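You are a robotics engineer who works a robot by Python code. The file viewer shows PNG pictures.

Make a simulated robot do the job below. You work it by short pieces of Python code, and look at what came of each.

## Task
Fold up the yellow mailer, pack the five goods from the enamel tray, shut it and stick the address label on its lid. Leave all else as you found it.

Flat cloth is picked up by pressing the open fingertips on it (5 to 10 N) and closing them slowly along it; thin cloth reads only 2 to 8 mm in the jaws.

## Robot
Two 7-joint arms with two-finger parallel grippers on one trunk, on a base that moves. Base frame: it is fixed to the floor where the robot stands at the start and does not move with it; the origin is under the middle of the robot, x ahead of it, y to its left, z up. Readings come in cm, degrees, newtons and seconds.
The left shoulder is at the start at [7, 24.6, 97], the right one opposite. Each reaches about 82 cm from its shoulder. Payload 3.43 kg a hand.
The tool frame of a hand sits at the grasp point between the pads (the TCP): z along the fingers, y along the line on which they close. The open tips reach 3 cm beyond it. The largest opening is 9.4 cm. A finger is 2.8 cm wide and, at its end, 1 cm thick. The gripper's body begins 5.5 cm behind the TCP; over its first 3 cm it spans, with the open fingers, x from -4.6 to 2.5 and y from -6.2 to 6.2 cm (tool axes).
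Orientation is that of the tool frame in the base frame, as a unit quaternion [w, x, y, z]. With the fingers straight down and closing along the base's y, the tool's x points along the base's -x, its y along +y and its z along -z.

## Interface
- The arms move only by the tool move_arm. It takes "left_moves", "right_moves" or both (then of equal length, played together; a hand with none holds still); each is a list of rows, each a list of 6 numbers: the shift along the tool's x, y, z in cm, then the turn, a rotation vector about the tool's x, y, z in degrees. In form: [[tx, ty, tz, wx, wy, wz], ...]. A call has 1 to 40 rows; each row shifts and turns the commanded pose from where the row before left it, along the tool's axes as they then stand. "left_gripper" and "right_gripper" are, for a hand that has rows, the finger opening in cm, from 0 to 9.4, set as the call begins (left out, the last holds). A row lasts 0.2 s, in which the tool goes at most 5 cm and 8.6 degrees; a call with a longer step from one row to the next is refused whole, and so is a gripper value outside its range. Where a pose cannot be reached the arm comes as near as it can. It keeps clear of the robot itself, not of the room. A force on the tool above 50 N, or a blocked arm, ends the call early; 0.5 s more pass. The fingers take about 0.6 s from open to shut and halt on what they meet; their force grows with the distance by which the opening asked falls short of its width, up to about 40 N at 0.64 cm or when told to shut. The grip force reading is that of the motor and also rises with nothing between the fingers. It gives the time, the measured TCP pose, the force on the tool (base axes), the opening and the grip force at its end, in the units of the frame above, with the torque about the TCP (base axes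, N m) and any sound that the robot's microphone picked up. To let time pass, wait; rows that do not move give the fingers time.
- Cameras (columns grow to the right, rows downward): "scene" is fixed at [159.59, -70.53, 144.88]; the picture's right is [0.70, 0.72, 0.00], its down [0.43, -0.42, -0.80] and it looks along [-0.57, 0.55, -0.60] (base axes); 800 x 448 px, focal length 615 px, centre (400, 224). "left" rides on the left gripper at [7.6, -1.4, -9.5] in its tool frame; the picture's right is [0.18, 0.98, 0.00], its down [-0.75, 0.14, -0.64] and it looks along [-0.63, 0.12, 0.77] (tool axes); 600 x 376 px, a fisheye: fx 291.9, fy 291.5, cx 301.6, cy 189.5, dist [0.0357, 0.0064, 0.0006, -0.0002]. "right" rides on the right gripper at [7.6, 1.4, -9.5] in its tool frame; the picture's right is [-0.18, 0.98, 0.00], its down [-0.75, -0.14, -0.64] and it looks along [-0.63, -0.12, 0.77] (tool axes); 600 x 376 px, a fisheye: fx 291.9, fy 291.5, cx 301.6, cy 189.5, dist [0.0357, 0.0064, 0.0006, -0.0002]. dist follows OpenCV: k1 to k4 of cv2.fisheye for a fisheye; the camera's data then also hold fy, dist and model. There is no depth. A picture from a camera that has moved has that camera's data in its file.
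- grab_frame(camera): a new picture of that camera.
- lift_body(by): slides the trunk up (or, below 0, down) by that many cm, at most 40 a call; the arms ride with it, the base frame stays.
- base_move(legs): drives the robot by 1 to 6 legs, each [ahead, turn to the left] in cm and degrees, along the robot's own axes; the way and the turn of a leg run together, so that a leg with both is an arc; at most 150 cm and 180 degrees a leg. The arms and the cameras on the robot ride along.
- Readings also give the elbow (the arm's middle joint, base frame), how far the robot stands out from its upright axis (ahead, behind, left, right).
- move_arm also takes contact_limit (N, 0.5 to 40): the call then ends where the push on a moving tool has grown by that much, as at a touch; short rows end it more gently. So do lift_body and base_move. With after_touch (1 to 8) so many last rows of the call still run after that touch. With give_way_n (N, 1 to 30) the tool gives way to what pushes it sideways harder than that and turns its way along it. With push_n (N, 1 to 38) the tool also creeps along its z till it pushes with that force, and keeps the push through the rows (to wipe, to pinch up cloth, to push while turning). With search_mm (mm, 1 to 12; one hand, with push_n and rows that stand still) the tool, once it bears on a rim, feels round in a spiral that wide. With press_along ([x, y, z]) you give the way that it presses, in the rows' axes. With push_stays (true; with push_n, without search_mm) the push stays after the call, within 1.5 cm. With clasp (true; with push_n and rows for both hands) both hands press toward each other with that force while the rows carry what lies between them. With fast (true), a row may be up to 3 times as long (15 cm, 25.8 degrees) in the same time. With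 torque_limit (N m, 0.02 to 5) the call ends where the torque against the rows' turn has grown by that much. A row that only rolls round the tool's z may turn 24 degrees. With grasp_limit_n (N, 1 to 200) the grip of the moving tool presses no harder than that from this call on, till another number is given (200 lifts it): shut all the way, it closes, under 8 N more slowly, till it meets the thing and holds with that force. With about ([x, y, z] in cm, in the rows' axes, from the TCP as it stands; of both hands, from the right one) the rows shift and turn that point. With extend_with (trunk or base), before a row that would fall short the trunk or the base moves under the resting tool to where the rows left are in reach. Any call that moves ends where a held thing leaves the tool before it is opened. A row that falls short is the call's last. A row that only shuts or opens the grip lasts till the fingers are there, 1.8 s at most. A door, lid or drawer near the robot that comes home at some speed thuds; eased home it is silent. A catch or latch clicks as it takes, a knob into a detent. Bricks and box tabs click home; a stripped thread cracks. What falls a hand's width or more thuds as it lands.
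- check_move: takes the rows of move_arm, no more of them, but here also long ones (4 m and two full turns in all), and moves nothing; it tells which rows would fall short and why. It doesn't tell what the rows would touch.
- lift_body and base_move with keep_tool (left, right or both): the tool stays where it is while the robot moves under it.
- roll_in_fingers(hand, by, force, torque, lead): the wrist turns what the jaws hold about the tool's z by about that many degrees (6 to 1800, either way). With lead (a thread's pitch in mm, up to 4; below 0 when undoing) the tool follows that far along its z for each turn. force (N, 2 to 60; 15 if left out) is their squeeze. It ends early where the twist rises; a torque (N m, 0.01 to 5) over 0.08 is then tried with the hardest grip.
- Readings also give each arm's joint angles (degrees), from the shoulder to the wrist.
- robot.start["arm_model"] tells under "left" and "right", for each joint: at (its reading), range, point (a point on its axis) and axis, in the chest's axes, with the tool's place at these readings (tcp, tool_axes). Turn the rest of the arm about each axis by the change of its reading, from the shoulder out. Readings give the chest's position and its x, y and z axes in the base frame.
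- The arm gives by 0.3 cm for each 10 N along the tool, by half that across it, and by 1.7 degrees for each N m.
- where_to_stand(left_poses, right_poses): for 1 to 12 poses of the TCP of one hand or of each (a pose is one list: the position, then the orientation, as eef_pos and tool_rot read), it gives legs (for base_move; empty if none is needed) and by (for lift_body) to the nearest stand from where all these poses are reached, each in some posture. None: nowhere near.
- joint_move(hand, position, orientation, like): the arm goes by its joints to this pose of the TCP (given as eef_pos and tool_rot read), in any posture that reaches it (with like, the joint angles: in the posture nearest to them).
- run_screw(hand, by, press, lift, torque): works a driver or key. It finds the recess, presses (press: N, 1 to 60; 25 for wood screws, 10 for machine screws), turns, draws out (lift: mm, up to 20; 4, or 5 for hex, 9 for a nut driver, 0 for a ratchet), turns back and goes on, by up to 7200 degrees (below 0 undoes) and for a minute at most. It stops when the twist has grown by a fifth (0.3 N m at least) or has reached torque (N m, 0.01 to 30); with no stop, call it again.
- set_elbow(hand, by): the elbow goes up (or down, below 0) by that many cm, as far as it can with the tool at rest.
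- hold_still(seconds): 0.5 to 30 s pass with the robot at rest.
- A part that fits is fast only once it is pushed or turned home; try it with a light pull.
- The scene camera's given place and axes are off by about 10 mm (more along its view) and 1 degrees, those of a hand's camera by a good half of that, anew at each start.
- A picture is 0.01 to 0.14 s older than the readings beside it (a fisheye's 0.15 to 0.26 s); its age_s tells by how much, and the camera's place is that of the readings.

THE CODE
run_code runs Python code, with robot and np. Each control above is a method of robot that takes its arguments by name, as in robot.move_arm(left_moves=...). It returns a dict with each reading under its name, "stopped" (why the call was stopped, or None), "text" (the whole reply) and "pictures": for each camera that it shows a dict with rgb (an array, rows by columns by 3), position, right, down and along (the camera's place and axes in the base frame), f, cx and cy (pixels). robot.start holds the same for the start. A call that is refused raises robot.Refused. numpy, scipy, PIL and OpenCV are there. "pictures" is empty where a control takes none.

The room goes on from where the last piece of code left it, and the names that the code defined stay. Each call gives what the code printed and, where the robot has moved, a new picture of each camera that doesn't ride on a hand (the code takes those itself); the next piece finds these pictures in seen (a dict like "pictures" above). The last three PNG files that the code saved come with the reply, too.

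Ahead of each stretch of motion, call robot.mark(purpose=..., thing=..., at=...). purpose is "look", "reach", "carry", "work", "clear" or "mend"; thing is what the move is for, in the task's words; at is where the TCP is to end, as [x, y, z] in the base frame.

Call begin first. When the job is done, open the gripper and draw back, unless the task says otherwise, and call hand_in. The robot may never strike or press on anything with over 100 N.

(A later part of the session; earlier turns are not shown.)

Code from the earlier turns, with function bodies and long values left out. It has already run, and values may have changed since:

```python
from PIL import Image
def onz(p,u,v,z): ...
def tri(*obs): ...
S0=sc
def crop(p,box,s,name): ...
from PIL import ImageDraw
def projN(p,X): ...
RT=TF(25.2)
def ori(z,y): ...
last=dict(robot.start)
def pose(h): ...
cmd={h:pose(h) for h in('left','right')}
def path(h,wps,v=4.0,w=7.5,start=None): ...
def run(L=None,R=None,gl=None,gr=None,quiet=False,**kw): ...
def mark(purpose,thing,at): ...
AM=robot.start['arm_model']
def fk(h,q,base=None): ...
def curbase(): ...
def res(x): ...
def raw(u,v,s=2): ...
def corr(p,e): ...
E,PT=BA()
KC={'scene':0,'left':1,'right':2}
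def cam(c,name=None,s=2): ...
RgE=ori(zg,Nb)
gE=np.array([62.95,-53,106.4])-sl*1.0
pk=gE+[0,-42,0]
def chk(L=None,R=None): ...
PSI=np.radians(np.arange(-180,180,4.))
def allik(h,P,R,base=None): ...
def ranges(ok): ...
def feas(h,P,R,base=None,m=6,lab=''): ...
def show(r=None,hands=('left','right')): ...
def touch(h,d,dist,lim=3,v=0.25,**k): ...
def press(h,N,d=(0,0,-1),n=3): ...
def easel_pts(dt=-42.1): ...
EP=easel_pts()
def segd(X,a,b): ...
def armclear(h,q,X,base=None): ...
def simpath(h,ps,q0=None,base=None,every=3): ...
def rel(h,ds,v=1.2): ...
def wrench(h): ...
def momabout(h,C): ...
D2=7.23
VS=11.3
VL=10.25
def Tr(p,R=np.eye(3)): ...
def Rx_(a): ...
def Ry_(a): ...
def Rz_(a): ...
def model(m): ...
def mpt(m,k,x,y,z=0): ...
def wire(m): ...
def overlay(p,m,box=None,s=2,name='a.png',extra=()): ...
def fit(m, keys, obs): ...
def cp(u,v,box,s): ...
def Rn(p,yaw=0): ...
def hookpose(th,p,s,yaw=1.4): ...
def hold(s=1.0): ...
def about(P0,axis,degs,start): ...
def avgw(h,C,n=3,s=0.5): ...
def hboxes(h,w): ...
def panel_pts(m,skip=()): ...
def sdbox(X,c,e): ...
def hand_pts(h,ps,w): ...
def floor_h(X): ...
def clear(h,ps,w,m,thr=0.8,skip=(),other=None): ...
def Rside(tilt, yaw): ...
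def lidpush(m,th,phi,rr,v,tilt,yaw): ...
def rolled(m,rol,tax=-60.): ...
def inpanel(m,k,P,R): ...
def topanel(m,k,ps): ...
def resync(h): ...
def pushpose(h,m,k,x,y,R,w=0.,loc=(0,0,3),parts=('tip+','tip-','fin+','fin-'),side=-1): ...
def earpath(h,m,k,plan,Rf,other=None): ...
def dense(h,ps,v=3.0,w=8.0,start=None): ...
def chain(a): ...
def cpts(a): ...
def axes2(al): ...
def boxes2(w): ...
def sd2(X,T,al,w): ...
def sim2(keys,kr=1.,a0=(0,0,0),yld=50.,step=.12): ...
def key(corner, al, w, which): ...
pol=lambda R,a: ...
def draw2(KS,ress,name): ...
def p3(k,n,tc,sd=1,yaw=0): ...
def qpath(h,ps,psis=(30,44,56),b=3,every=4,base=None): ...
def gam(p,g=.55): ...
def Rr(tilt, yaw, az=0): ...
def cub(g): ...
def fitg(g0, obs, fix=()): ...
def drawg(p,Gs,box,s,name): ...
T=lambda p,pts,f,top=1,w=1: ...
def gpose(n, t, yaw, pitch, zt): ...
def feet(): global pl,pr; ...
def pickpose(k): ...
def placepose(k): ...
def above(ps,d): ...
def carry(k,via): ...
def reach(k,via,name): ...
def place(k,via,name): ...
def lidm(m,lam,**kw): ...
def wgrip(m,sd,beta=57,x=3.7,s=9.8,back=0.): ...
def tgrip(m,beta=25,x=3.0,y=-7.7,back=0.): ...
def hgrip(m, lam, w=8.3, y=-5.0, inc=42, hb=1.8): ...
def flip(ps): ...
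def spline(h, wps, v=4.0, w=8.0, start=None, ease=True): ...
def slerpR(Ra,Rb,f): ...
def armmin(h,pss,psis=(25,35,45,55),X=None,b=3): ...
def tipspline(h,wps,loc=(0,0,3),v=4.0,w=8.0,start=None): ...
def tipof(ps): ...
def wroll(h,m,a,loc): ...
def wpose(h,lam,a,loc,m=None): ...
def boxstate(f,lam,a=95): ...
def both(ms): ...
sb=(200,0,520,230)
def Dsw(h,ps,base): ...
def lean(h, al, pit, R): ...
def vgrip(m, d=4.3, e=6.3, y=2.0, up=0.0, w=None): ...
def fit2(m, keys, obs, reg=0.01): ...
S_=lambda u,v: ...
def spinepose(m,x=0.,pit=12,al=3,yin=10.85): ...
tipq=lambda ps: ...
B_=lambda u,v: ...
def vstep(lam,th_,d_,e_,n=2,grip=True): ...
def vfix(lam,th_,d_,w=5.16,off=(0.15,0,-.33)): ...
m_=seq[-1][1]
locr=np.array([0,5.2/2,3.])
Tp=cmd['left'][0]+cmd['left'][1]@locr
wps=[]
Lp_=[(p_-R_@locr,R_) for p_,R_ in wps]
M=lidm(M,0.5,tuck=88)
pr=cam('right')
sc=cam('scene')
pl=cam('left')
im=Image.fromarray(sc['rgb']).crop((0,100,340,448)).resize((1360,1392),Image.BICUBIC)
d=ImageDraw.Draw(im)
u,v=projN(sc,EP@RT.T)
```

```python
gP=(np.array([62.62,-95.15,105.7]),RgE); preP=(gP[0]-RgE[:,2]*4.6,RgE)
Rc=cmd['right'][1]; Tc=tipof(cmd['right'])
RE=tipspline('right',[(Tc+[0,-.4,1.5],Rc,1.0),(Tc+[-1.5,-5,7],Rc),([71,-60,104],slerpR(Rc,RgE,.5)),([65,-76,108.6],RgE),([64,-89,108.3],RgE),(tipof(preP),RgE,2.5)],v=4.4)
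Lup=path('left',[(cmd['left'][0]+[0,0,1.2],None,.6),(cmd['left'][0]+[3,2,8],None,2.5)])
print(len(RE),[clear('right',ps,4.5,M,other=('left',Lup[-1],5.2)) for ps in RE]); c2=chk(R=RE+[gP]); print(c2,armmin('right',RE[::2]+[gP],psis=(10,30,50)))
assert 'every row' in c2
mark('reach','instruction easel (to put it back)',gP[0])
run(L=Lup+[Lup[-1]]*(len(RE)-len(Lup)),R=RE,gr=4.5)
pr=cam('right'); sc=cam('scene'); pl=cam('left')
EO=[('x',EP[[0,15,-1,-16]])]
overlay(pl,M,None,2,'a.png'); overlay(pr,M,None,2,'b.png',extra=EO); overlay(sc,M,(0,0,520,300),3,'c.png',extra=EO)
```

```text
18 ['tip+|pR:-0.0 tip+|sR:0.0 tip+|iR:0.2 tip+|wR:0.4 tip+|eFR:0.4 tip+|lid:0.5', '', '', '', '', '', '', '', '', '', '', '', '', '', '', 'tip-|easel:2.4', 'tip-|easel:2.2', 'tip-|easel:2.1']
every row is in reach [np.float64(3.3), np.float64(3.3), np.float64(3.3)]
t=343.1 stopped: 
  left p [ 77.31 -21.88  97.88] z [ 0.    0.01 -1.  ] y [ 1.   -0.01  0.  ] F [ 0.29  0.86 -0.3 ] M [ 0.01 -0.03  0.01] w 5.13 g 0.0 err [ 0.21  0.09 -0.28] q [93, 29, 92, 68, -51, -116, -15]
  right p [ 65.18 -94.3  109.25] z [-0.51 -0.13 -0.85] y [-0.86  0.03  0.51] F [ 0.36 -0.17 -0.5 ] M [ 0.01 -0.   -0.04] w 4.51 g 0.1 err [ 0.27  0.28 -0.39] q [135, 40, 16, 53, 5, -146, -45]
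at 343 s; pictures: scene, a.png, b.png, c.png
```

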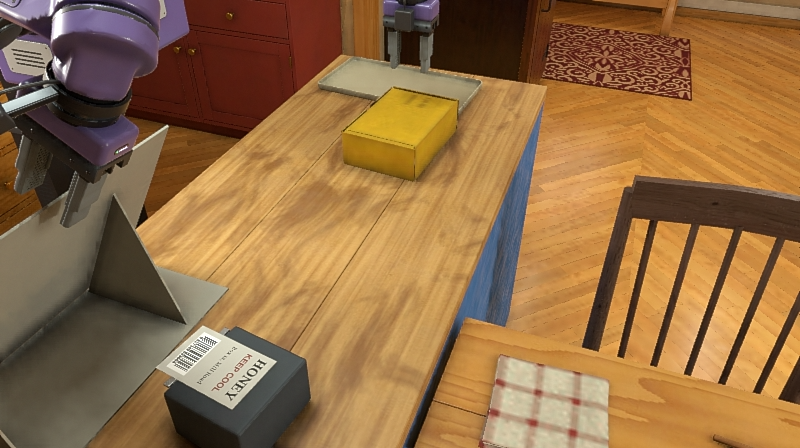

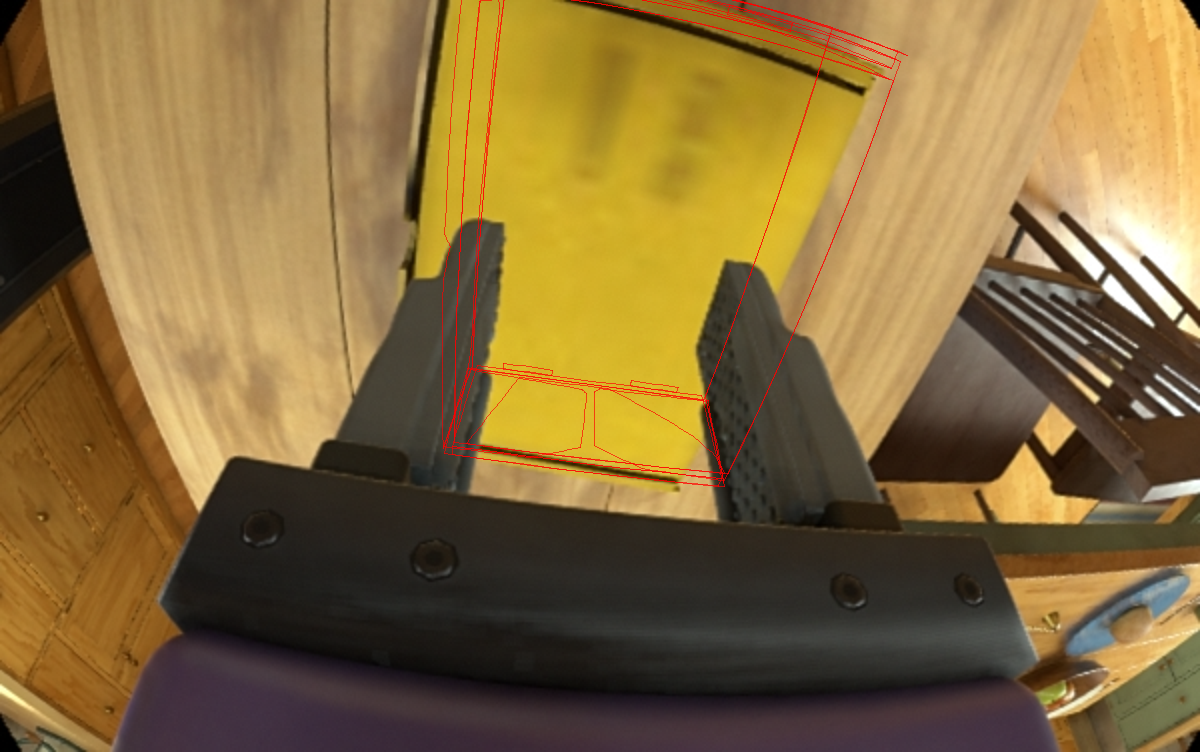

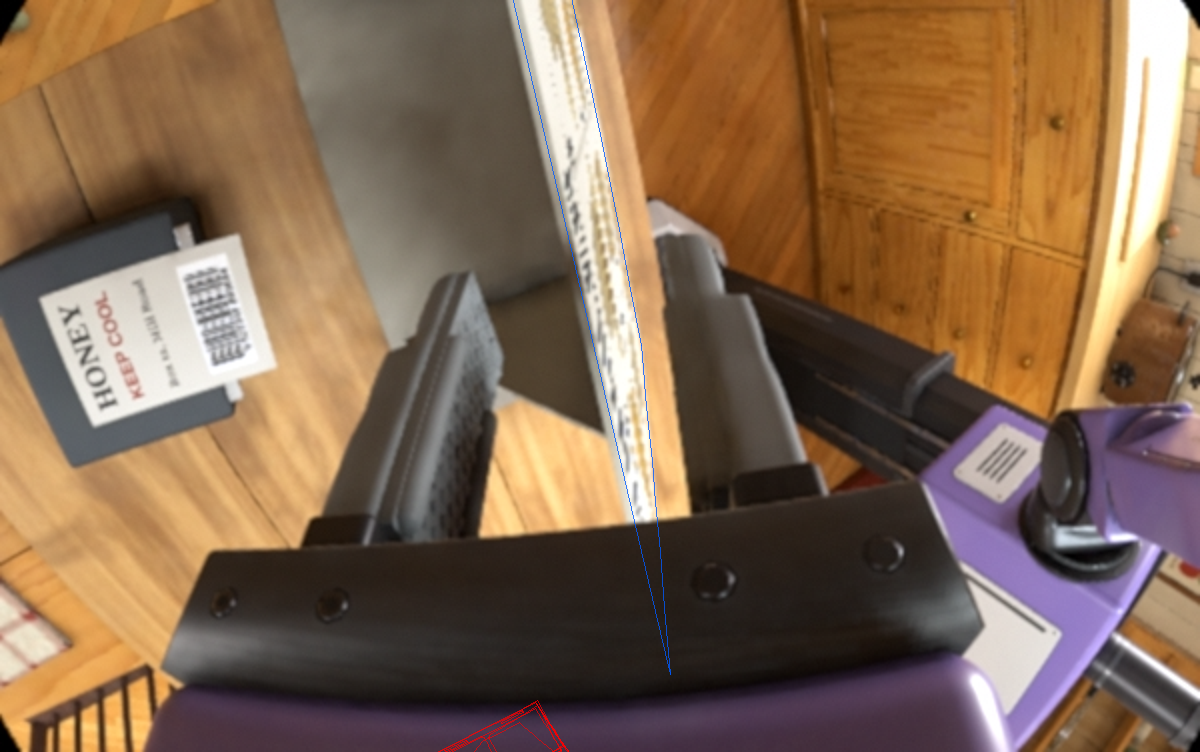

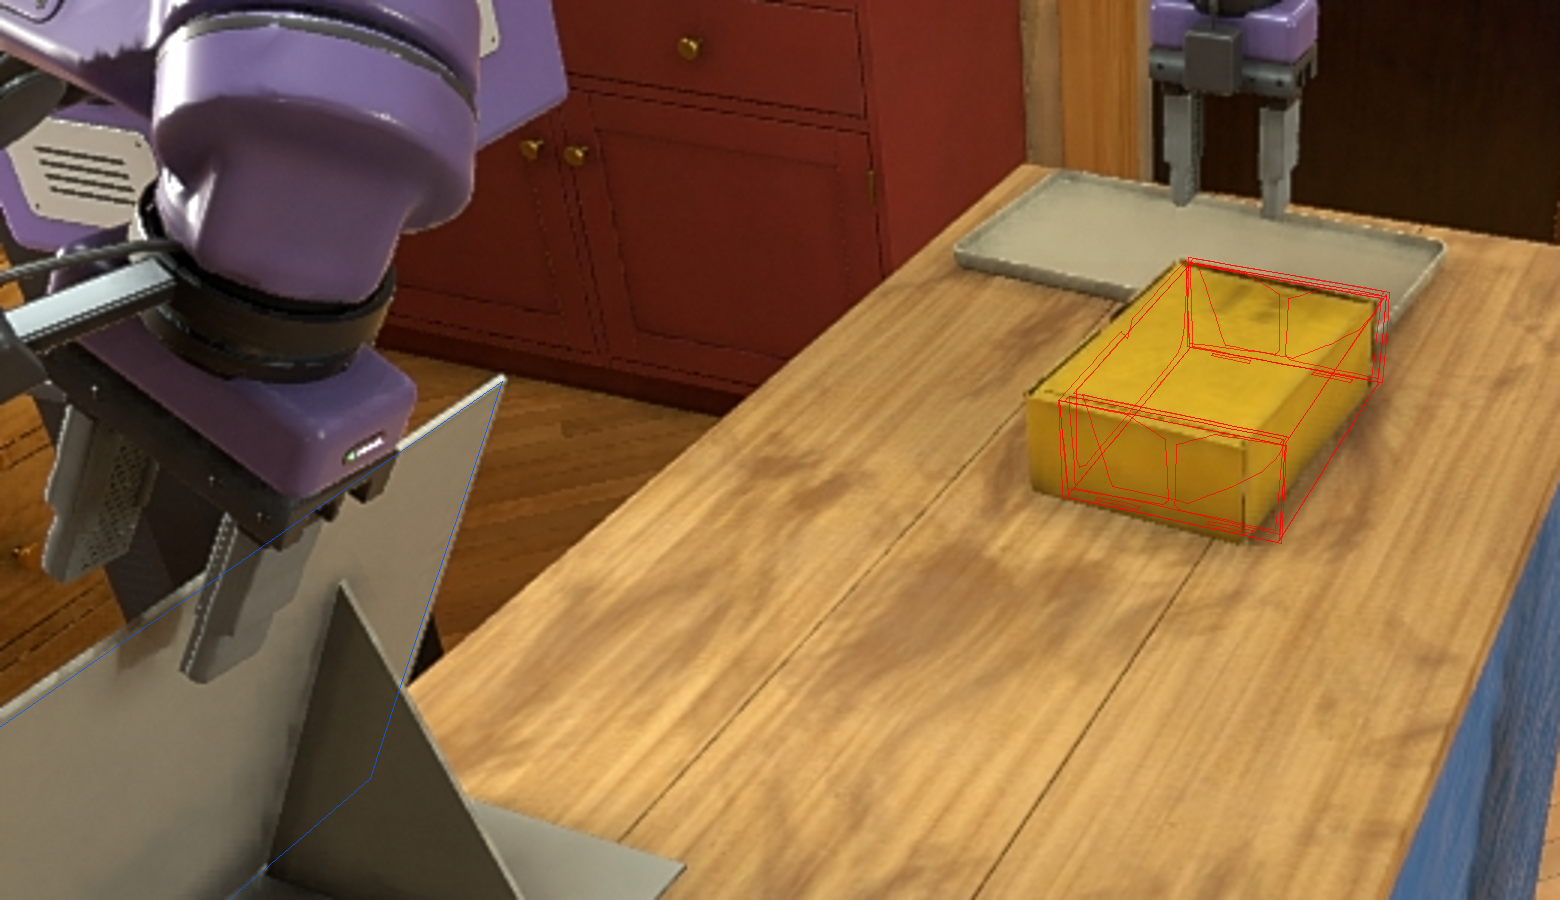

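```python
C_=lambda u,v:cp(u,v,(0,0,520,300),3)
obs=[(sc,C_(1030,394),'sR',(7.05,-7.5,-.1)),(sc,C_(1247,441),'sR',(7.05,7.5,-.1)),(sc,C_(1246,542),'base',(D2,-VS,-.1)),(sc,C_(1033,490),'base',(-D2,-VS,-.1)),(sc,C_(1379,297),'sL',(7.05,-7.5,-.1)),(sc,C_(1181,261),'sL',(7.05,7.5,-.1)),
 (pl,raw(866,94),'lid',(0,VL,-.1)),(pl,raw(678,481),'lid',(0,-VL,-.1))]
M=fit2(dict(M,n=77.8,yaw=-5),['n','t','yaw'],obs); M=lidm(M,0)
print('front right corner',mpt(M,'sR',7.05,-7.7,-.1))
S0c=corr(S0,E[KC['scene']]) if 'corrected' not in S0 else S0
print('S0 pos',S0['position'],sc['position'],S0c['position'])
p0=dict(sc,rgb=S0['rgb'])
for nm,uv in (('old RL',raw(685,310)),('old RR',raw(439,571)),('old FR',raw(237,508))): print(nm,onz(p0,*uv,80.3)@RT)
print('now RL',onz(sc,*cp(915,755,(0,100,340,448),4),80.3)@RT)
A_=lambda u,v:cp(u,v,(0,100,340,448),4)
LAB={}
for nm,a,b in (('NL',A_(812,903),raw(276,367)),('NR',A_(623,1071),raw(238,235)),('FL',A_(1108,1045),raw(95,427)),('FR',A_(930,1237),raw(39,297))):
    r=tri([(sc,*a),(pr,*b)]) if False else None
RLab=pr; SLab=sc
crop(pr,(0,90,160,245),8,'b.png'); crop(sc,(145,315,320,448),8,'a.png')
```

```text
{'n': 77.62, 't': -26.62, 'yaw': -4.75} lam 0.5 res [-1.4 -0.7 -0.9  1.1 -2.7  0.   0.7 -0.2 -1.1 -0.9 -0.4 -2.4  0.3  0.6  2.8 -0.7]
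front right corner [ 69.   -37.34  87.25]
S0 pos [159.59 -70.53 144.88] [158.86 -69.96 143.61] [158.86 -69.96 143.61]
old RL [ 67.93 -34.97  80.3 ]
old RR [ 66.28 -76.15  80.3 ]
old FR [ 47.32 -75.49  80.3 ]
now RL [ 67.92 -76.26  80.3 ]
at 343 s; pictures: b.png, a.png
```

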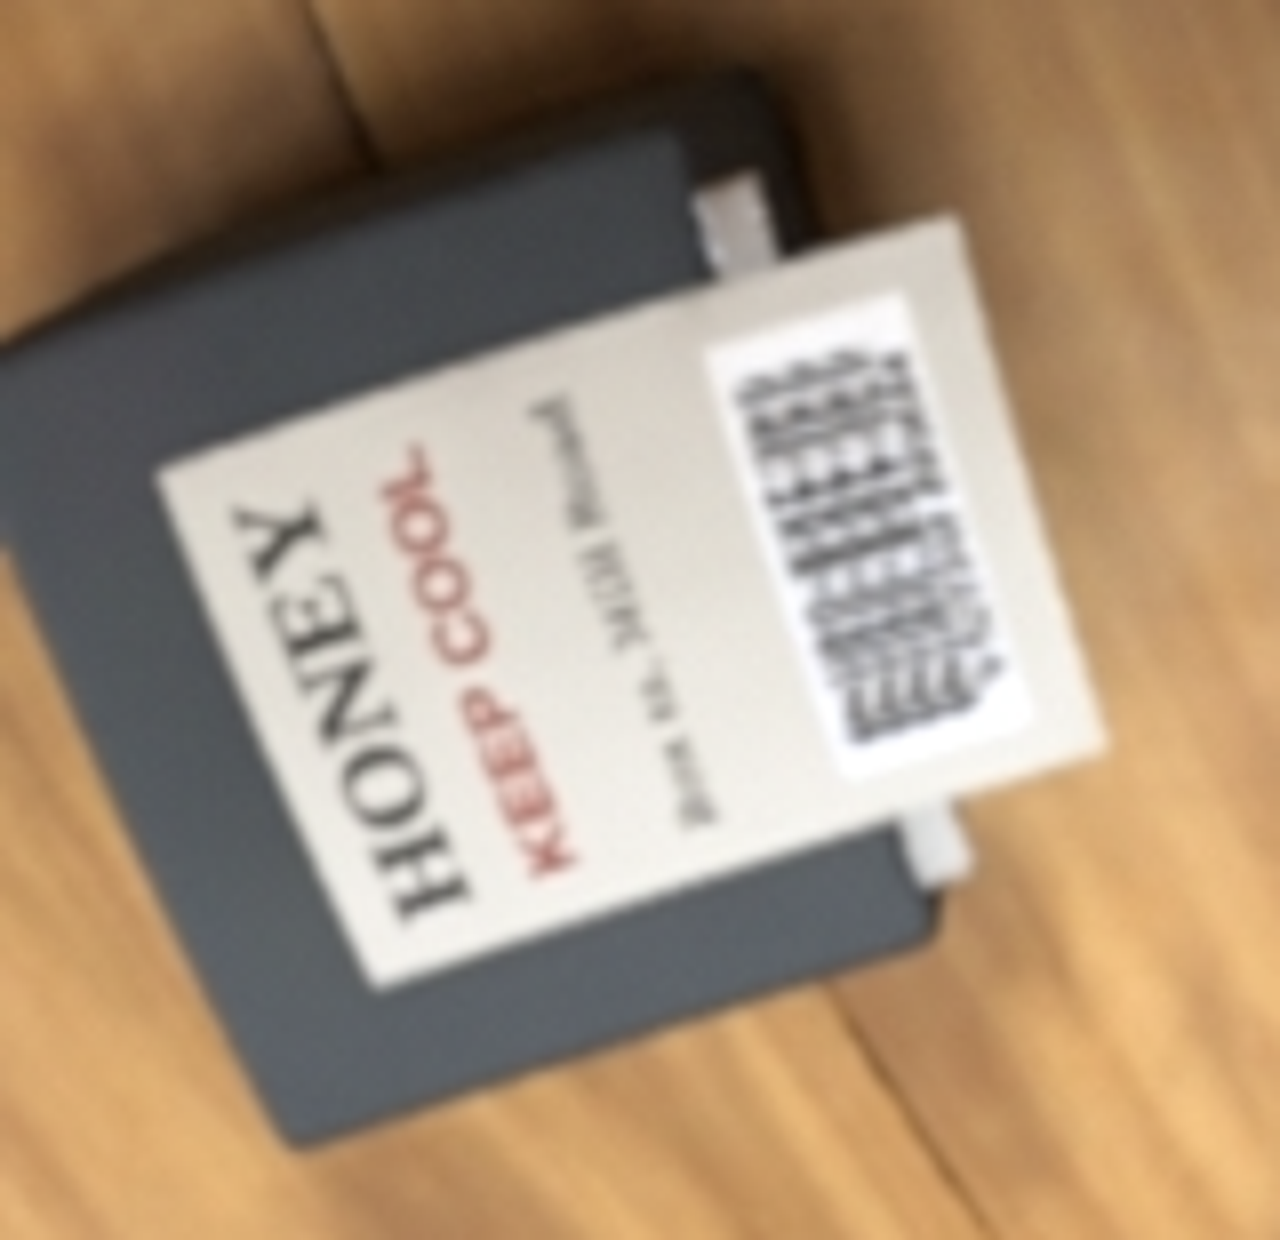

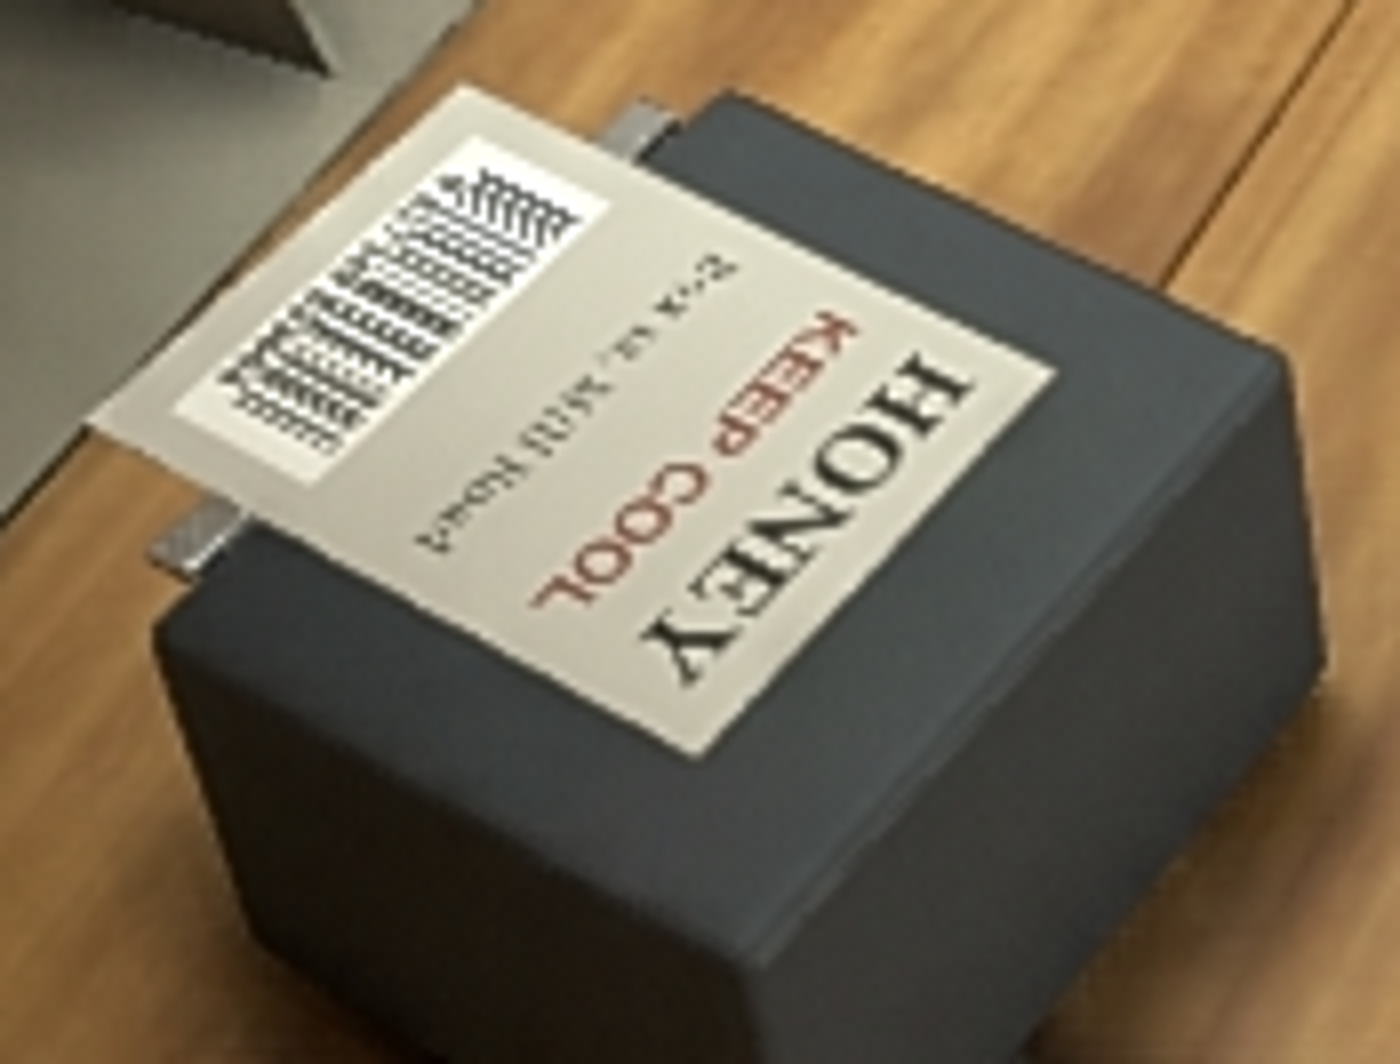

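```python
A_=lambda u,v:cp(u,v,(145,315,320,448),8); B_=lambda u,v:cp(u,v,(0,90,160,245),8)
for nm,a,b in (('NL',A_(464,82),B_(1110,745)),('NR',A_(82,417),B_(955,213)),('FL',A_(1060,372),B_(377,995)),('FR',A_(697,760),B_(153,475)),('barL',A_(642,99),B_(972,873)),('barR',A_(145,552),B_(757,173))):
    X,e_=tri((SLab,*a),(RLab,*b)); LAB[nm]=X@RT; print(nm,LAB[nm],e_)
mark('reach','instruction easel (to put it back)',gP[0])
run(R=path('right',[gP],v=1.3),contact_limit=6,quiet=True); show(hands=('right',))
if not last['stopped']:
    run(R=[gP],gr=0,grasp_limit_n=200,quiet=True); show(hands=('right',))
    if .5<last['right_gripper_width']<1.0:
        mark('carry','instruction easel',gP[0]+[-.25,41.7,0])
        run(R=rel('right',[(0,0,1.3)],v=.45))
sc=cam('scene'); crop(sc,(0,100,340,448),4,'a.png')
```

```text
NL [ 74.09 -89.87  88.  ] [0.24, 0.24]
NR [ 72.84 -97.27  88.15] [0.18, 0.18]
FL [ 85.29 -91.53  87.86] [0.17, 0.17]
FR [ 84.03 -99.09  87.97] [0.14, 0.14]
barL [ 76.71 -89.05  87.82] [0.21, 0.21]
barR [ 74.97 -98.77  87.9 ] [0.17, 0.17]
t=345.6 stopped: 
  right p [ 62.68 -95.13 105.08] z [-0.51 -0.13 -0.85] y [-0.86  0.03  0.51] F [ 1.06 -1.27 -0.3 ] M [ 0.01 -0.02  0.02] w 4.51 g 0.1 err [ 0.06  0.02 -0.62] q [139, 47, 16, 64, -7, -137, -47]
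t=346.1 stopped: 
  right p [ 62.71 -95.14 105.06] z [-0.5  -0.13 -0.85] y [-0.86  0.03  0.51] F [ 0.21  0.45 -0.4 ] M [-0.03 -0.22  0.  ] w 0.71 g 40.2 err [ 0.09  0.01 -0.64] q [139, 48, 16, 64, -7, -137, -47]
t=347.6 stopped: 
  left p [ 77.34 -21.92  97.87] z [-0.    0.01 -1.  ] y [ 1.   -0.01 -0.  ] F [-0.07 -0.85  0.2 ] M [ 0.   -0.02 -0.04] w 5.13 g 0.0 err [ 0.23  0.05 -0.29] q [93, 29, 92, 68, -51, -116, -15]
  right p [ 62.83 -95.2  106.53] z [-0.5  -0.13 -0.85] y [-0.86  0.03  0.5 ] F [ 0.64  1.13 -3.1 ] M [ 0.06 -0.15  0.03] w 0.71 g 40.5 err [ 0.21 -0.05 -0.47] q [140, 46, 15, 63, -5, -139, -46]
at 348 s; pictures: scene, a.png
```

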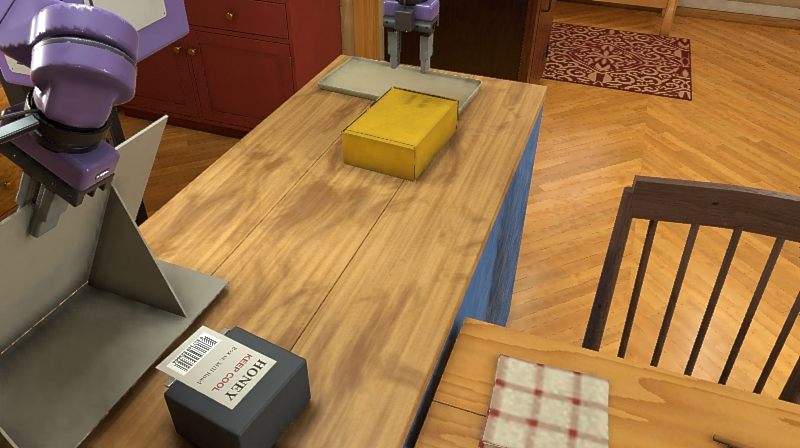

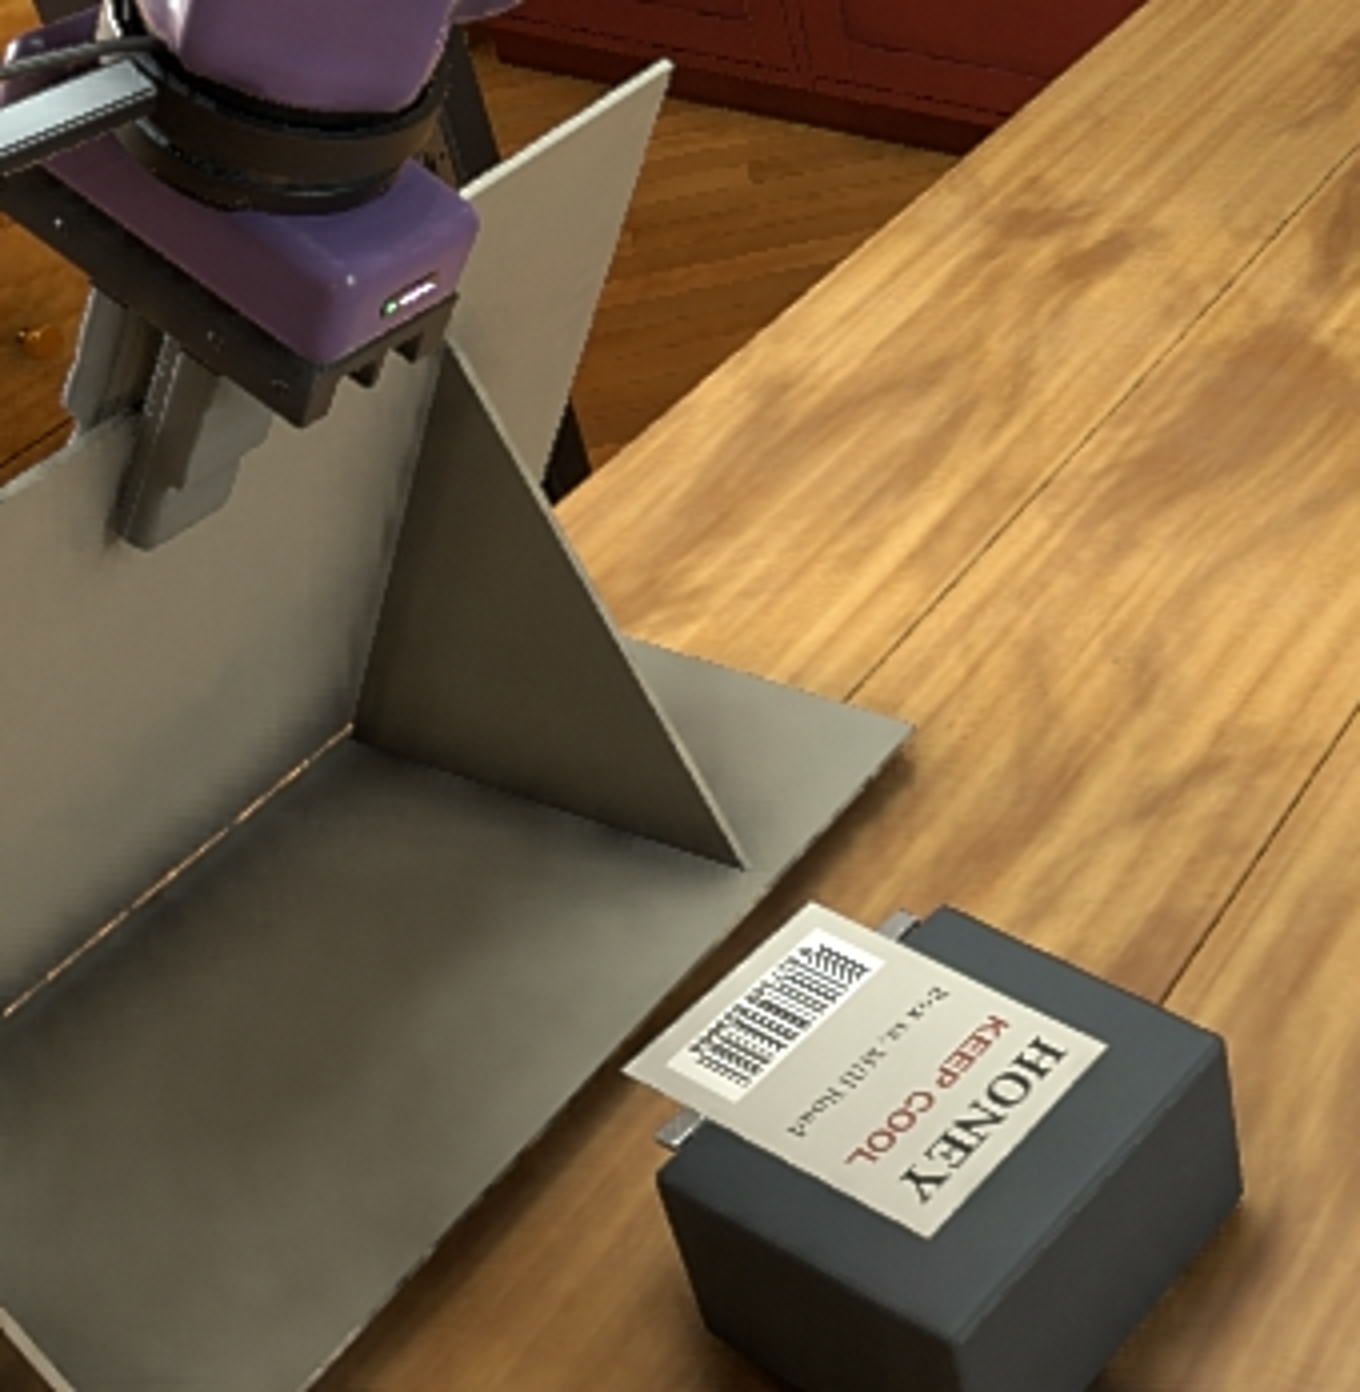

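```python
P0,R0_=cmd['right']; u=np.linspace(0,1,18)[1:]; sm=u*u*(3-2*u)
RC=[(P0+np.array([-.3,41.7,0])*f,R0_) for f in sm]
c2=chk(R=RC); print(c2); assert 'every row' in c2
run(R=RC,quiet=True); show(hands=('right',))
if not last['stopped']:
    touch('right',(0,0,-1),1.9,lim=3.5,v=.35)
sc=cam('scene')
Image.fromarray(((sc['rgb'].astype(int)+S0['rgb'])//2).astype(np.uint8)).crop((80,0,480,320)).resize((1600,1280),Image.BICUBIC).save('a.png')
```

```text
every row is in reach
t=351.5 stopped: 
  right p [ 62.48 -53.12 106.13] z [-0.51 -0.13 -0.85] y [-0.86  0.03  0.51] F [-0.51 -1.09 -2.  ] M [ 0.02 -0.14  0.01] w 0.71 g 39.7 err [ 0.16  0.33 -0.87] q [138, 9, 34, 81, 22, -120, -16]
t=353.1 stopped: stopped in row 6 (right hand): the force on the tool changed by as muc
  right p [ 62.47 -53.23 105.1 ] z [-0.51 -0.13 -0.85] y [-0.86  0.03  0.51] F [ 0.1  -0.27 -2.8 ] M [ 0.04 -0.22 -0.03] w 0.71 g 39.9 err [0. 0. 0.] q [137, 9, 33, 82, 20, -118, -16]
at 353 s; pictures: scene, a.png
```

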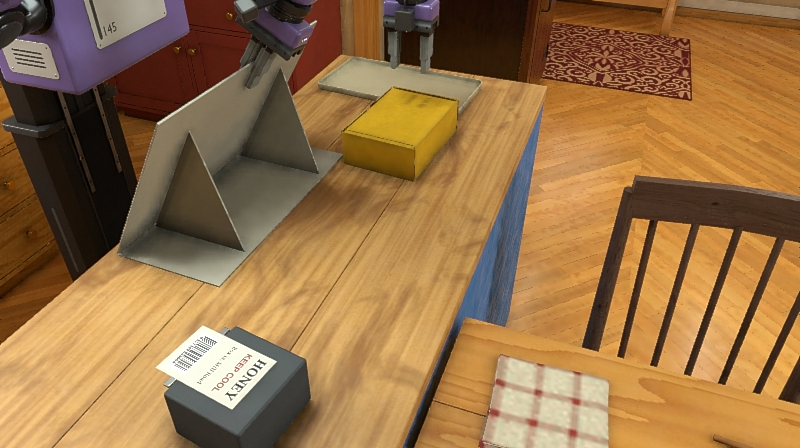

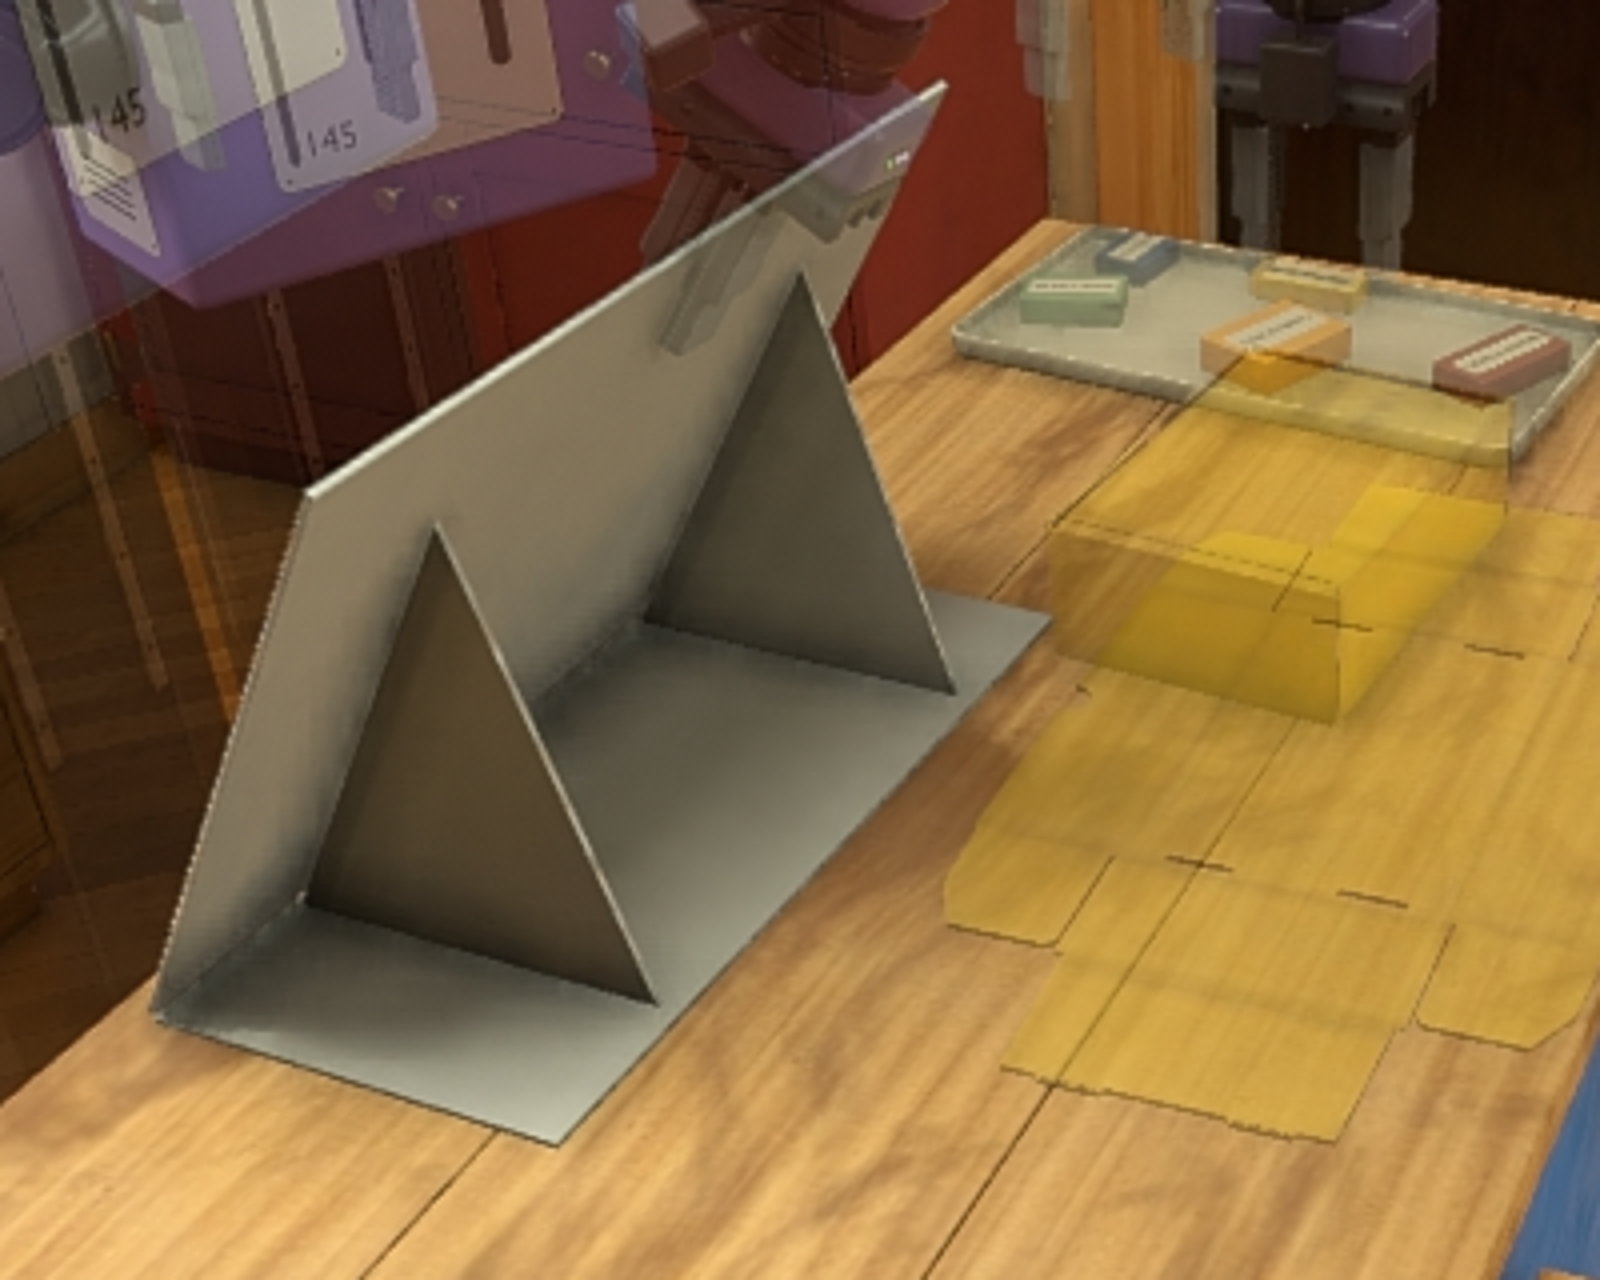

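```python
EP=easel_pts(-0.3)
# add the easel's props and plate
for tp_ in (-43.3,-67.8):
    EP=np.r_[EP,[[60.5+(67.5-60.5)*s,tp_,101-(101-80.3)*s] for s in np.linspace(0,1,8)]]
Ln=(LAB['NL']+LAB['NR'])/2; Lf=(LAB['FL']+LAB['FR'])/2; yl=np.degrees(np.arctan2(*(Lf-Ln)[[1,0]])); print(Ln,yl)
def Rhor(yaw,pit=0,left=True):
    R=Rz_(yaw)@Ry_(pit)@ori([1,0,0],[0,0,1 if left else -1]); return R
print(Rhor(0,10))
for left in (True,False):
    print('camera left' if left else 'camera right')
    for nm,T_,yaw,pit in (('pick',Ln+[1.7,-.3,0],yl,0),('pull',Ln+[-4,0,5],yl,0),('top',np.array([72,-80,116]),-5,0),('top2',np.array([72,-55,116]),-5,0),('top3',np.array([72,-26,112]),-5,5),('place',np.array([73.6,-27.5,88.8]),-4.75,10)):
        R=Rhor(yaw,pit,left); ps=(T_-R[:,2]*3,R); feas('right',*ps,lab='  %s D%.0f %s'%(nm,Dsw('right',ps,curbase()),clear('right',ps,1,M)))
```

```text
[ 73.46 -93.57  88.08] -8.843829648492749
[[ 0.    0.17  0.98]
 [ 1.    0.    0.  ]
 [ 0.    0.98 -0.17]]
camera left
  pick D46   | b0 psi 76..124 q[155, 113, 0, 97, -83, 32, 44] | b1 psi 76..124 q[155, 113, 0, 97, 113, -32, -119] | b2 psi -140..-136,-96..68,176..176 q[95, 85, 41, 97, -77, 56, 51] | b3 psi -180..-136,-96..-32,24..68,176..176 q[52, 87, 87, 97, 130, -53, -102]
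  pull D39   | b0 psi 40..120 q[44, 102, 95, 113, -77, 55, 49] | b1 psi 40..112 q[100, 107, 47, 113, 124, -41, -114] | b2 psi -180..-176,-88..36,160..176 q[122, 24, -34, 113, -62, 111, 72] | b3 psi -180..-152,-88..-36,20..36,160..176 q[101, -1, -47, 113, -139, -121, -3]
  top D29   | b0 psi 76..116 q[92, 103, 94, 136, -2, 47, -20] | b1 psi 108..116 q[154, 112, 40, 136, -148, -52, 161] | b2 psi -24..-20,100..112 q[-43, 73, -126, 136, 3, 49, -36] | b3 psi 108..112 q[-26, 68, -140, 136, -148, -52, 161]
  top2 D29   | b0 psi 56..68 q[-50, 134, -121, 136, -15, 104, -14] | b1 psi 56..68 q[-50, 134, -121, 136, -129, -104, -128] | b2 psi 24..132 q[114, 51, 74, 136, -22, 108, -26] | b3 psi 24..108 q[135, 44, 55, 136, -128, -103, -126]
  top3 D49   | b2 psi 40..136 q[92, -9, 90, 88, -39, 129, -45] | b3 psi 40..120 q[92, -9, 90, 88, -126, -129, -132]
  place D53 tip-|lid:-0.0 fin-|tuck:0.0 fin-|F:0.1 fin-|lid:0.1 tip-|tuck:0.5  | b2 psi 68..168 q[56, -7, 89, 76, -59, 110, -31] | b3 psi 68..104,152..152 q[69, -9, 76, 76, -149, -114, -127]
camera right
  pick D46   | b0 psi 76..124 q[155, 113, 0, 97, -83, 32, -136] | b1 psi 76..124 q[155, 113, 0, 97, 113, -32, 61] | b2 psi -180..-136,-96..68,176..176 q[114, 33, -20, 97, -57, 98, -109] | b3 psi -180..-136,-52..-32,24..68,176..176 q[52, 87, 87, 97, 130, -53, 78]
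  pull D39   | b0 psi 40..112,120..120 q[44, 102, 95, 113, -77, 55, -131] | b1 psi 40..120 q[100, 107, 47, 113, 124, -41, 66] | b2 psi -180..-152,-88..36,160..176 q[122, 24, -34, 113, -62, 111, -108] | b3 psi -180..-152,-88..-84,-40..-36,20..36,160..176 q[4, -6, -128, 113, -103, -55, -137]
  top D29   | b0 psi 88..116 q[137, 107, 54, 136, 3, 49, 144] | b1 psi 92..116 q[154, 112, 40, 136, -148, -52, -19] | b2 psi -24..-20,100..112 q[-43, 73, -126, 136, 3, 49, 144] | b3 psi 100..112 q[-34, 71, -134, 136, -150, -50, -14]
  top2 D29   | b0 psi 68..68 q[-55, 132, -117, 136, -17, 106, 162] | b1 psi 56..68 q[-50, 134, -121, 136, -129, -104, 52] | b2 psi 24..36,68..132 q[77, 50, 108, 136, -36, 111, 132] | b3 psi 24..124 q[135, 44, 55, 136, -128, -103, 54]
  top3 D49   | b2 psi 52..136 q[92, -9, 90, 88, -39, 129, 135] | b3 psi 40..120 q[92, -9, 90, 88, -126, -129, 48]
  place D53 tip+|lid:-0.0 fin+|tuck:0.0 fin+|F:0.1 fin+|lid:0.1 tip+|tuck:0.5 cam|easel:2.3  | b2 psi 84..168 q[56, -7, 89, 76, -59, 110, 149] | b3 psi 68..104,152..168 q[69, -9, 76, 76, -149, -114, 53]
at 353 s; pictures: none, as the robot has not moved
```

```python
b0=curbase()
def best(h,ps,base,bs=(2,3),m=10,X=None):
    r=allik(h,*ps,base)
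    if r is None: return 'out'
    q,mg,elb=r; s=''
    for b in bs:
        ok=(mg[b]>m)&(abs(np.degrees(PSI)-50)<=90)
        if X is not None:
            for k in np.where(ok)[0]: ok[k]=armclear(h,q[b,k],X,base)>2.0 and (elb[k][2]>90 or elb[k][0]<36)
        if ok.any():
            k=np.argmax(np.where(ok,mg[b],-99)); s+=' | b%d psi %s q%s m%d'%(b,ranges(ok),np.round(q[b,k]).astype(int).tolist(),mg[b,k])
    return s or 'none'
def lp(T_,yaw,pit,left=True): R=Rhor(yaw,pit,left); return (np.array(T_,float)-R[:,2]*3,R)
for dn_,zc_ in ((0,100),(0,90),(-8,100),(-8,90)):
    base=(b0[0]+dn_,b0[1],b0[2],zc_); print('--- base',dn_,'trunk',zc_)
    for nm,T_,yaw,pit in (('pick',Ln+[1.7,-.3,0],yl,0),('top',[72,-84,114],-5,0),('top2',[72,-55,114],-5,0),('top3',[72,-27,112],-5,5),('place',[73.6,-27.5,88.8],-4.75,10)):
        print(' ',nm,best('right',lp(T_,yaw,pit),base,X=EP))
```

```text
--- base 0 trunk 100
  pick  | b2 psi -36..28 q[131, 14, -37, 111, -52, 94, 88] m37
  top  | b2 psi 108..116 q[-30, 78, -119, 126, 30, 54, -59] m28 | b3 psi 108..116 q[-30, 78, -119, 126, -121, -54, 149] m22
  top2 none
  top3  | b2 psi 28..100 q[117, -7, 90, 84, -9, 121, -40] m16 | b3 psi 28..100 q[117, -7, 90, 84, -107, -121, -137] m16
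  place none
--- base 0 trunk 90
  pick  | b2 psi -36..4,100..112 q[143, 3, -46, 116, -53, 84, 103] m26 | b3 psi 112..112 q[-33, 65, -137, 116, -150, -27, 145] m10
  top  | b2 psi 112..112 q[144, 89, 79, 114, 42, 62, -67] m26 | b3 psi 112..112 q[144, 89, 79, 114, -105, -62, 146] m25
  top2 none
  top3  | b2 psi 24..88 q[132, -9, 89, 72, 11, 109, -41] m14 | b3 psi 24..88 q[132, -9, 89, 72, -98, -109, -150] m14
  place none
--- base -8 trunk 100
  pick  | b2 psi -40..84 q[106, 85, 54, 96, -51, 33, 37] m62 | b3 psi 40..84 q[125, 82, 32, 96, 146, -36, -121] m18
  top  | b2 psi 96..104 q[114, 86, 88, 111, 26, 45, -46] m55 | b3 psi 96..104 q[114, 86, 88, 111, -131, -45, 158] m14
  top2 none
  top3  | b2 psi 44..104 q[110, -9, 91, 69, -8, 104, -38] m13 | b3 psi 44..96 q[110, -9, 91, 69, -122, -104, -153] m13
  place none
--- base -8 trunk 90
  pick  | b2 psi -40..32,88..88 q[103, 89, 73, 100, -15, 24, 3] m57
  top  | b2 psi 96..116 q[116, 77, 101, 100, 39, 55, -65] m46 | b3 psi 96..116 q[103, 76, 116, 100, -113, -58, 143] m29
  top2 none
  top3 none
  place none
at 353 s; pictures: none, as the robot has not moved
```

```python
for nm,uv in (('drawers corner',raw(185,452)),('drawers front',raw(5,590)),('red cab R',raw(478,280)),('red cab L',raw(235,228))): print(nm,onz(p0,*uv,0)@RT)
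def lmin(h,ps,base,b,X):
    r=allik(h,*ps,base)
    if r is None: return None
    q,mg,elb=r; o=[]
    for k in np.where((mg[b]>10)&(abs(np.degrees(PSI)-50)<=70))[0]:
        _,_,pts=fk(h,q[b,k],base); c=min(segd(X,pts[1],pts[3])-6,segd(X,pts[3],pts[5])-5)
        o.append((round(np.degrees(PSI[k])),int(mg[b,k]),round(float(c),1),np.round(q[b,k]).astype(int).tolist()))
    return o
for dl in (0,-12):
  plc=lp([73.6,-26.8,88.8],-4.75+dl,10)
  print('delta',dl,clear('right',plc,1,M))
  for base in ((16,-41,0,100),(8,-41,20,100),(10,-30,0,100),(12,-20,0,100),(12,-20,0,92),(8,-28,15,100),(8,-20,-15,100)):
    s=''
    for b in (2,3):
        o=lmin('right',plc,base,b,EP)
        if o:
            g=[x for x in o if x[2]>2]; s+=' | b%d '%b+('psi %d..%d best %s'%(g[0][0],g[-1][0],max(g,key=lambda x:x[1])) if g else 'tight %s'%(max(o,key=lambda x:x[2]),))
    print(' ',base,'D%.0f'%Dsw('right',plc,base),s)
print(AM['right']['axis'],AM['right']['at'])
```

```text
drawers corner [-57.57   4.82   0.  ]
drawers front [-58.53 -35.77   0.  ]
red cab R [-41.05  81.84   0.  ]
red cab L [-111.1    82.78    0.  ]
delta 0 tip-|lid:-0.0 fin-|tuck:0.1 fin-|F:0.1 fin-|lid:0.1 tip-|tuck:0.5
  (16, -41, 0, 100) D50  | b2 tight (68, 10, 0.3, [99, -12, 70, 84, -14, 114, -16]) | b3 tight (68, 10, 0.3, [99, -12, 70, 84, -118, -114, -121])
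  (8, -41, 20, 100) D47  | b2 psi 16..40 best (40, 25, 2.3, [119, 2, 45, 93, 12, 101, 7]) | b3 psi 16..40 best (40, 25, 2.3, [119, 2, 45, 93, -105, -101, -110])
  (10, -30, 0, 100) D46  | b2 psi 24..56 best (56, 26, 2.2, [110, 3, 59, 95, -4, 98, -1]) | b3 psi 24..56 best (56, 26, 2.2, [110, 3, 59, 95, -124, -98, -121])
  (12, -20, 0, 100) D39  | b2 psi 8..60 best (60, 45, 2.2, [112, 23, 56, 114, -13, 99, -1]) | b3 psi 8..60 best (44, 36, 3.3, [124, 14, 45, 114, -126, -93, -111])
  (12, -20, 0, 92) D38  | b2 psi 0..56 best (56, 46, 2.2, [124, 24, 59, 116, 1, 94, -4]) | b3 psi 0..56 best (52, 42, 2.5, [127, 23, 56, 116, -122, -92, -126])
  (8, -28, 15, 100) D40  | b2 psi 4..52 best (52, 46, 2.1, [118, 23, 48, 111, -6, 104, 3]) | b3 psi 4..52 best (48, 43, 2.4, [121, 21, 45, 111, -119, -102, -110])
  (8, -20, -15, 100) D49  | b2 psi 28..120 best (92, 31, 2.4, [83, 8, 86, 89, -22, 83, -22]) | b3 psi 28..88 best (60, 24, 3.5, [105, 2, 62, 89, -140, -79, -134])
delta -12 fin-|lid:-0.2 fin-|tuck:-0.1 tip-|lid:-0.1 fin-|F:0.0 tip-|tuck:0.5 tip-|F:0.7
  (16, -41, 0, 100) D55 
  (8, -41, 20, 100) D51  | b2 psi 24..52 best (52, 23, 2.3, [108, 1, 55, 81, 2, 120, -10]) | b3 psi 24..52 best (52, 23, 2.3, [108, 1, 55, 81, -97, -120, -108])
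  (10, -30, 0, 100) D50  | b2 psi 36..72 best (72, 23, 2.1, [97, 0, 71, 85, -19, 118, -20]) | b3 psi 36..72 best (72, 23, 2.1, [97, 0, 71, 85, -119, -118, -121])
  (12, -20, 0, 100) D42  | b2 psi 16..72 best (72, 42, 2.1, [100, 19, 68, 107, -23, 120, -19]) | b3 psi 16..72 best (72, 42, 2.1, [100, 19, 68, 107, -121, -120, -117])
  (12, -20, 0, 92) D42  | b2 psi 8..64 best (64, 42, 2.3, [114, 20, 68, 108, -8, 116, -19]) | b3 psi 8..64 best (64, 42, 2.3, [114, 20, 68, 108, -111, -116, -122])
  (8, -28, 15, 100) D44  | b2 psi 8..60 best (60, 42, 2.2, [109, 20, 57, 102, -12, 122, -11]) | b3 psi 8..60 best (60, 42, 2.2, [109, 20, 57, 102, -108, -122, -107])
  (8, -20, -15, 100) D52  | b2 psi 44..120 best (88, 22, 4.0, [85, -1, 83, 80, -25, 99, -24]) | b3 psi 44..100 best (80, 21, 4.4, [91, -2, 77, 80, -139, -98, -139])
[[0.0, -1.0, 0.0], [0.9836, 0.0, -0.1804], [0.1414, -0.6209, 0.771], [-0.5586, 0.593, 0.5799], [0.6972, 0.7145, -0.0589], [0.8495, -0.1701, -0.4994], [0.0009, -0.0002, -1.0]] [169.6, 38.38, 40.85, 112.98, -2.59, -104.74, 78.57]
at 353 s; pictures: none, as the robot has not moved
```

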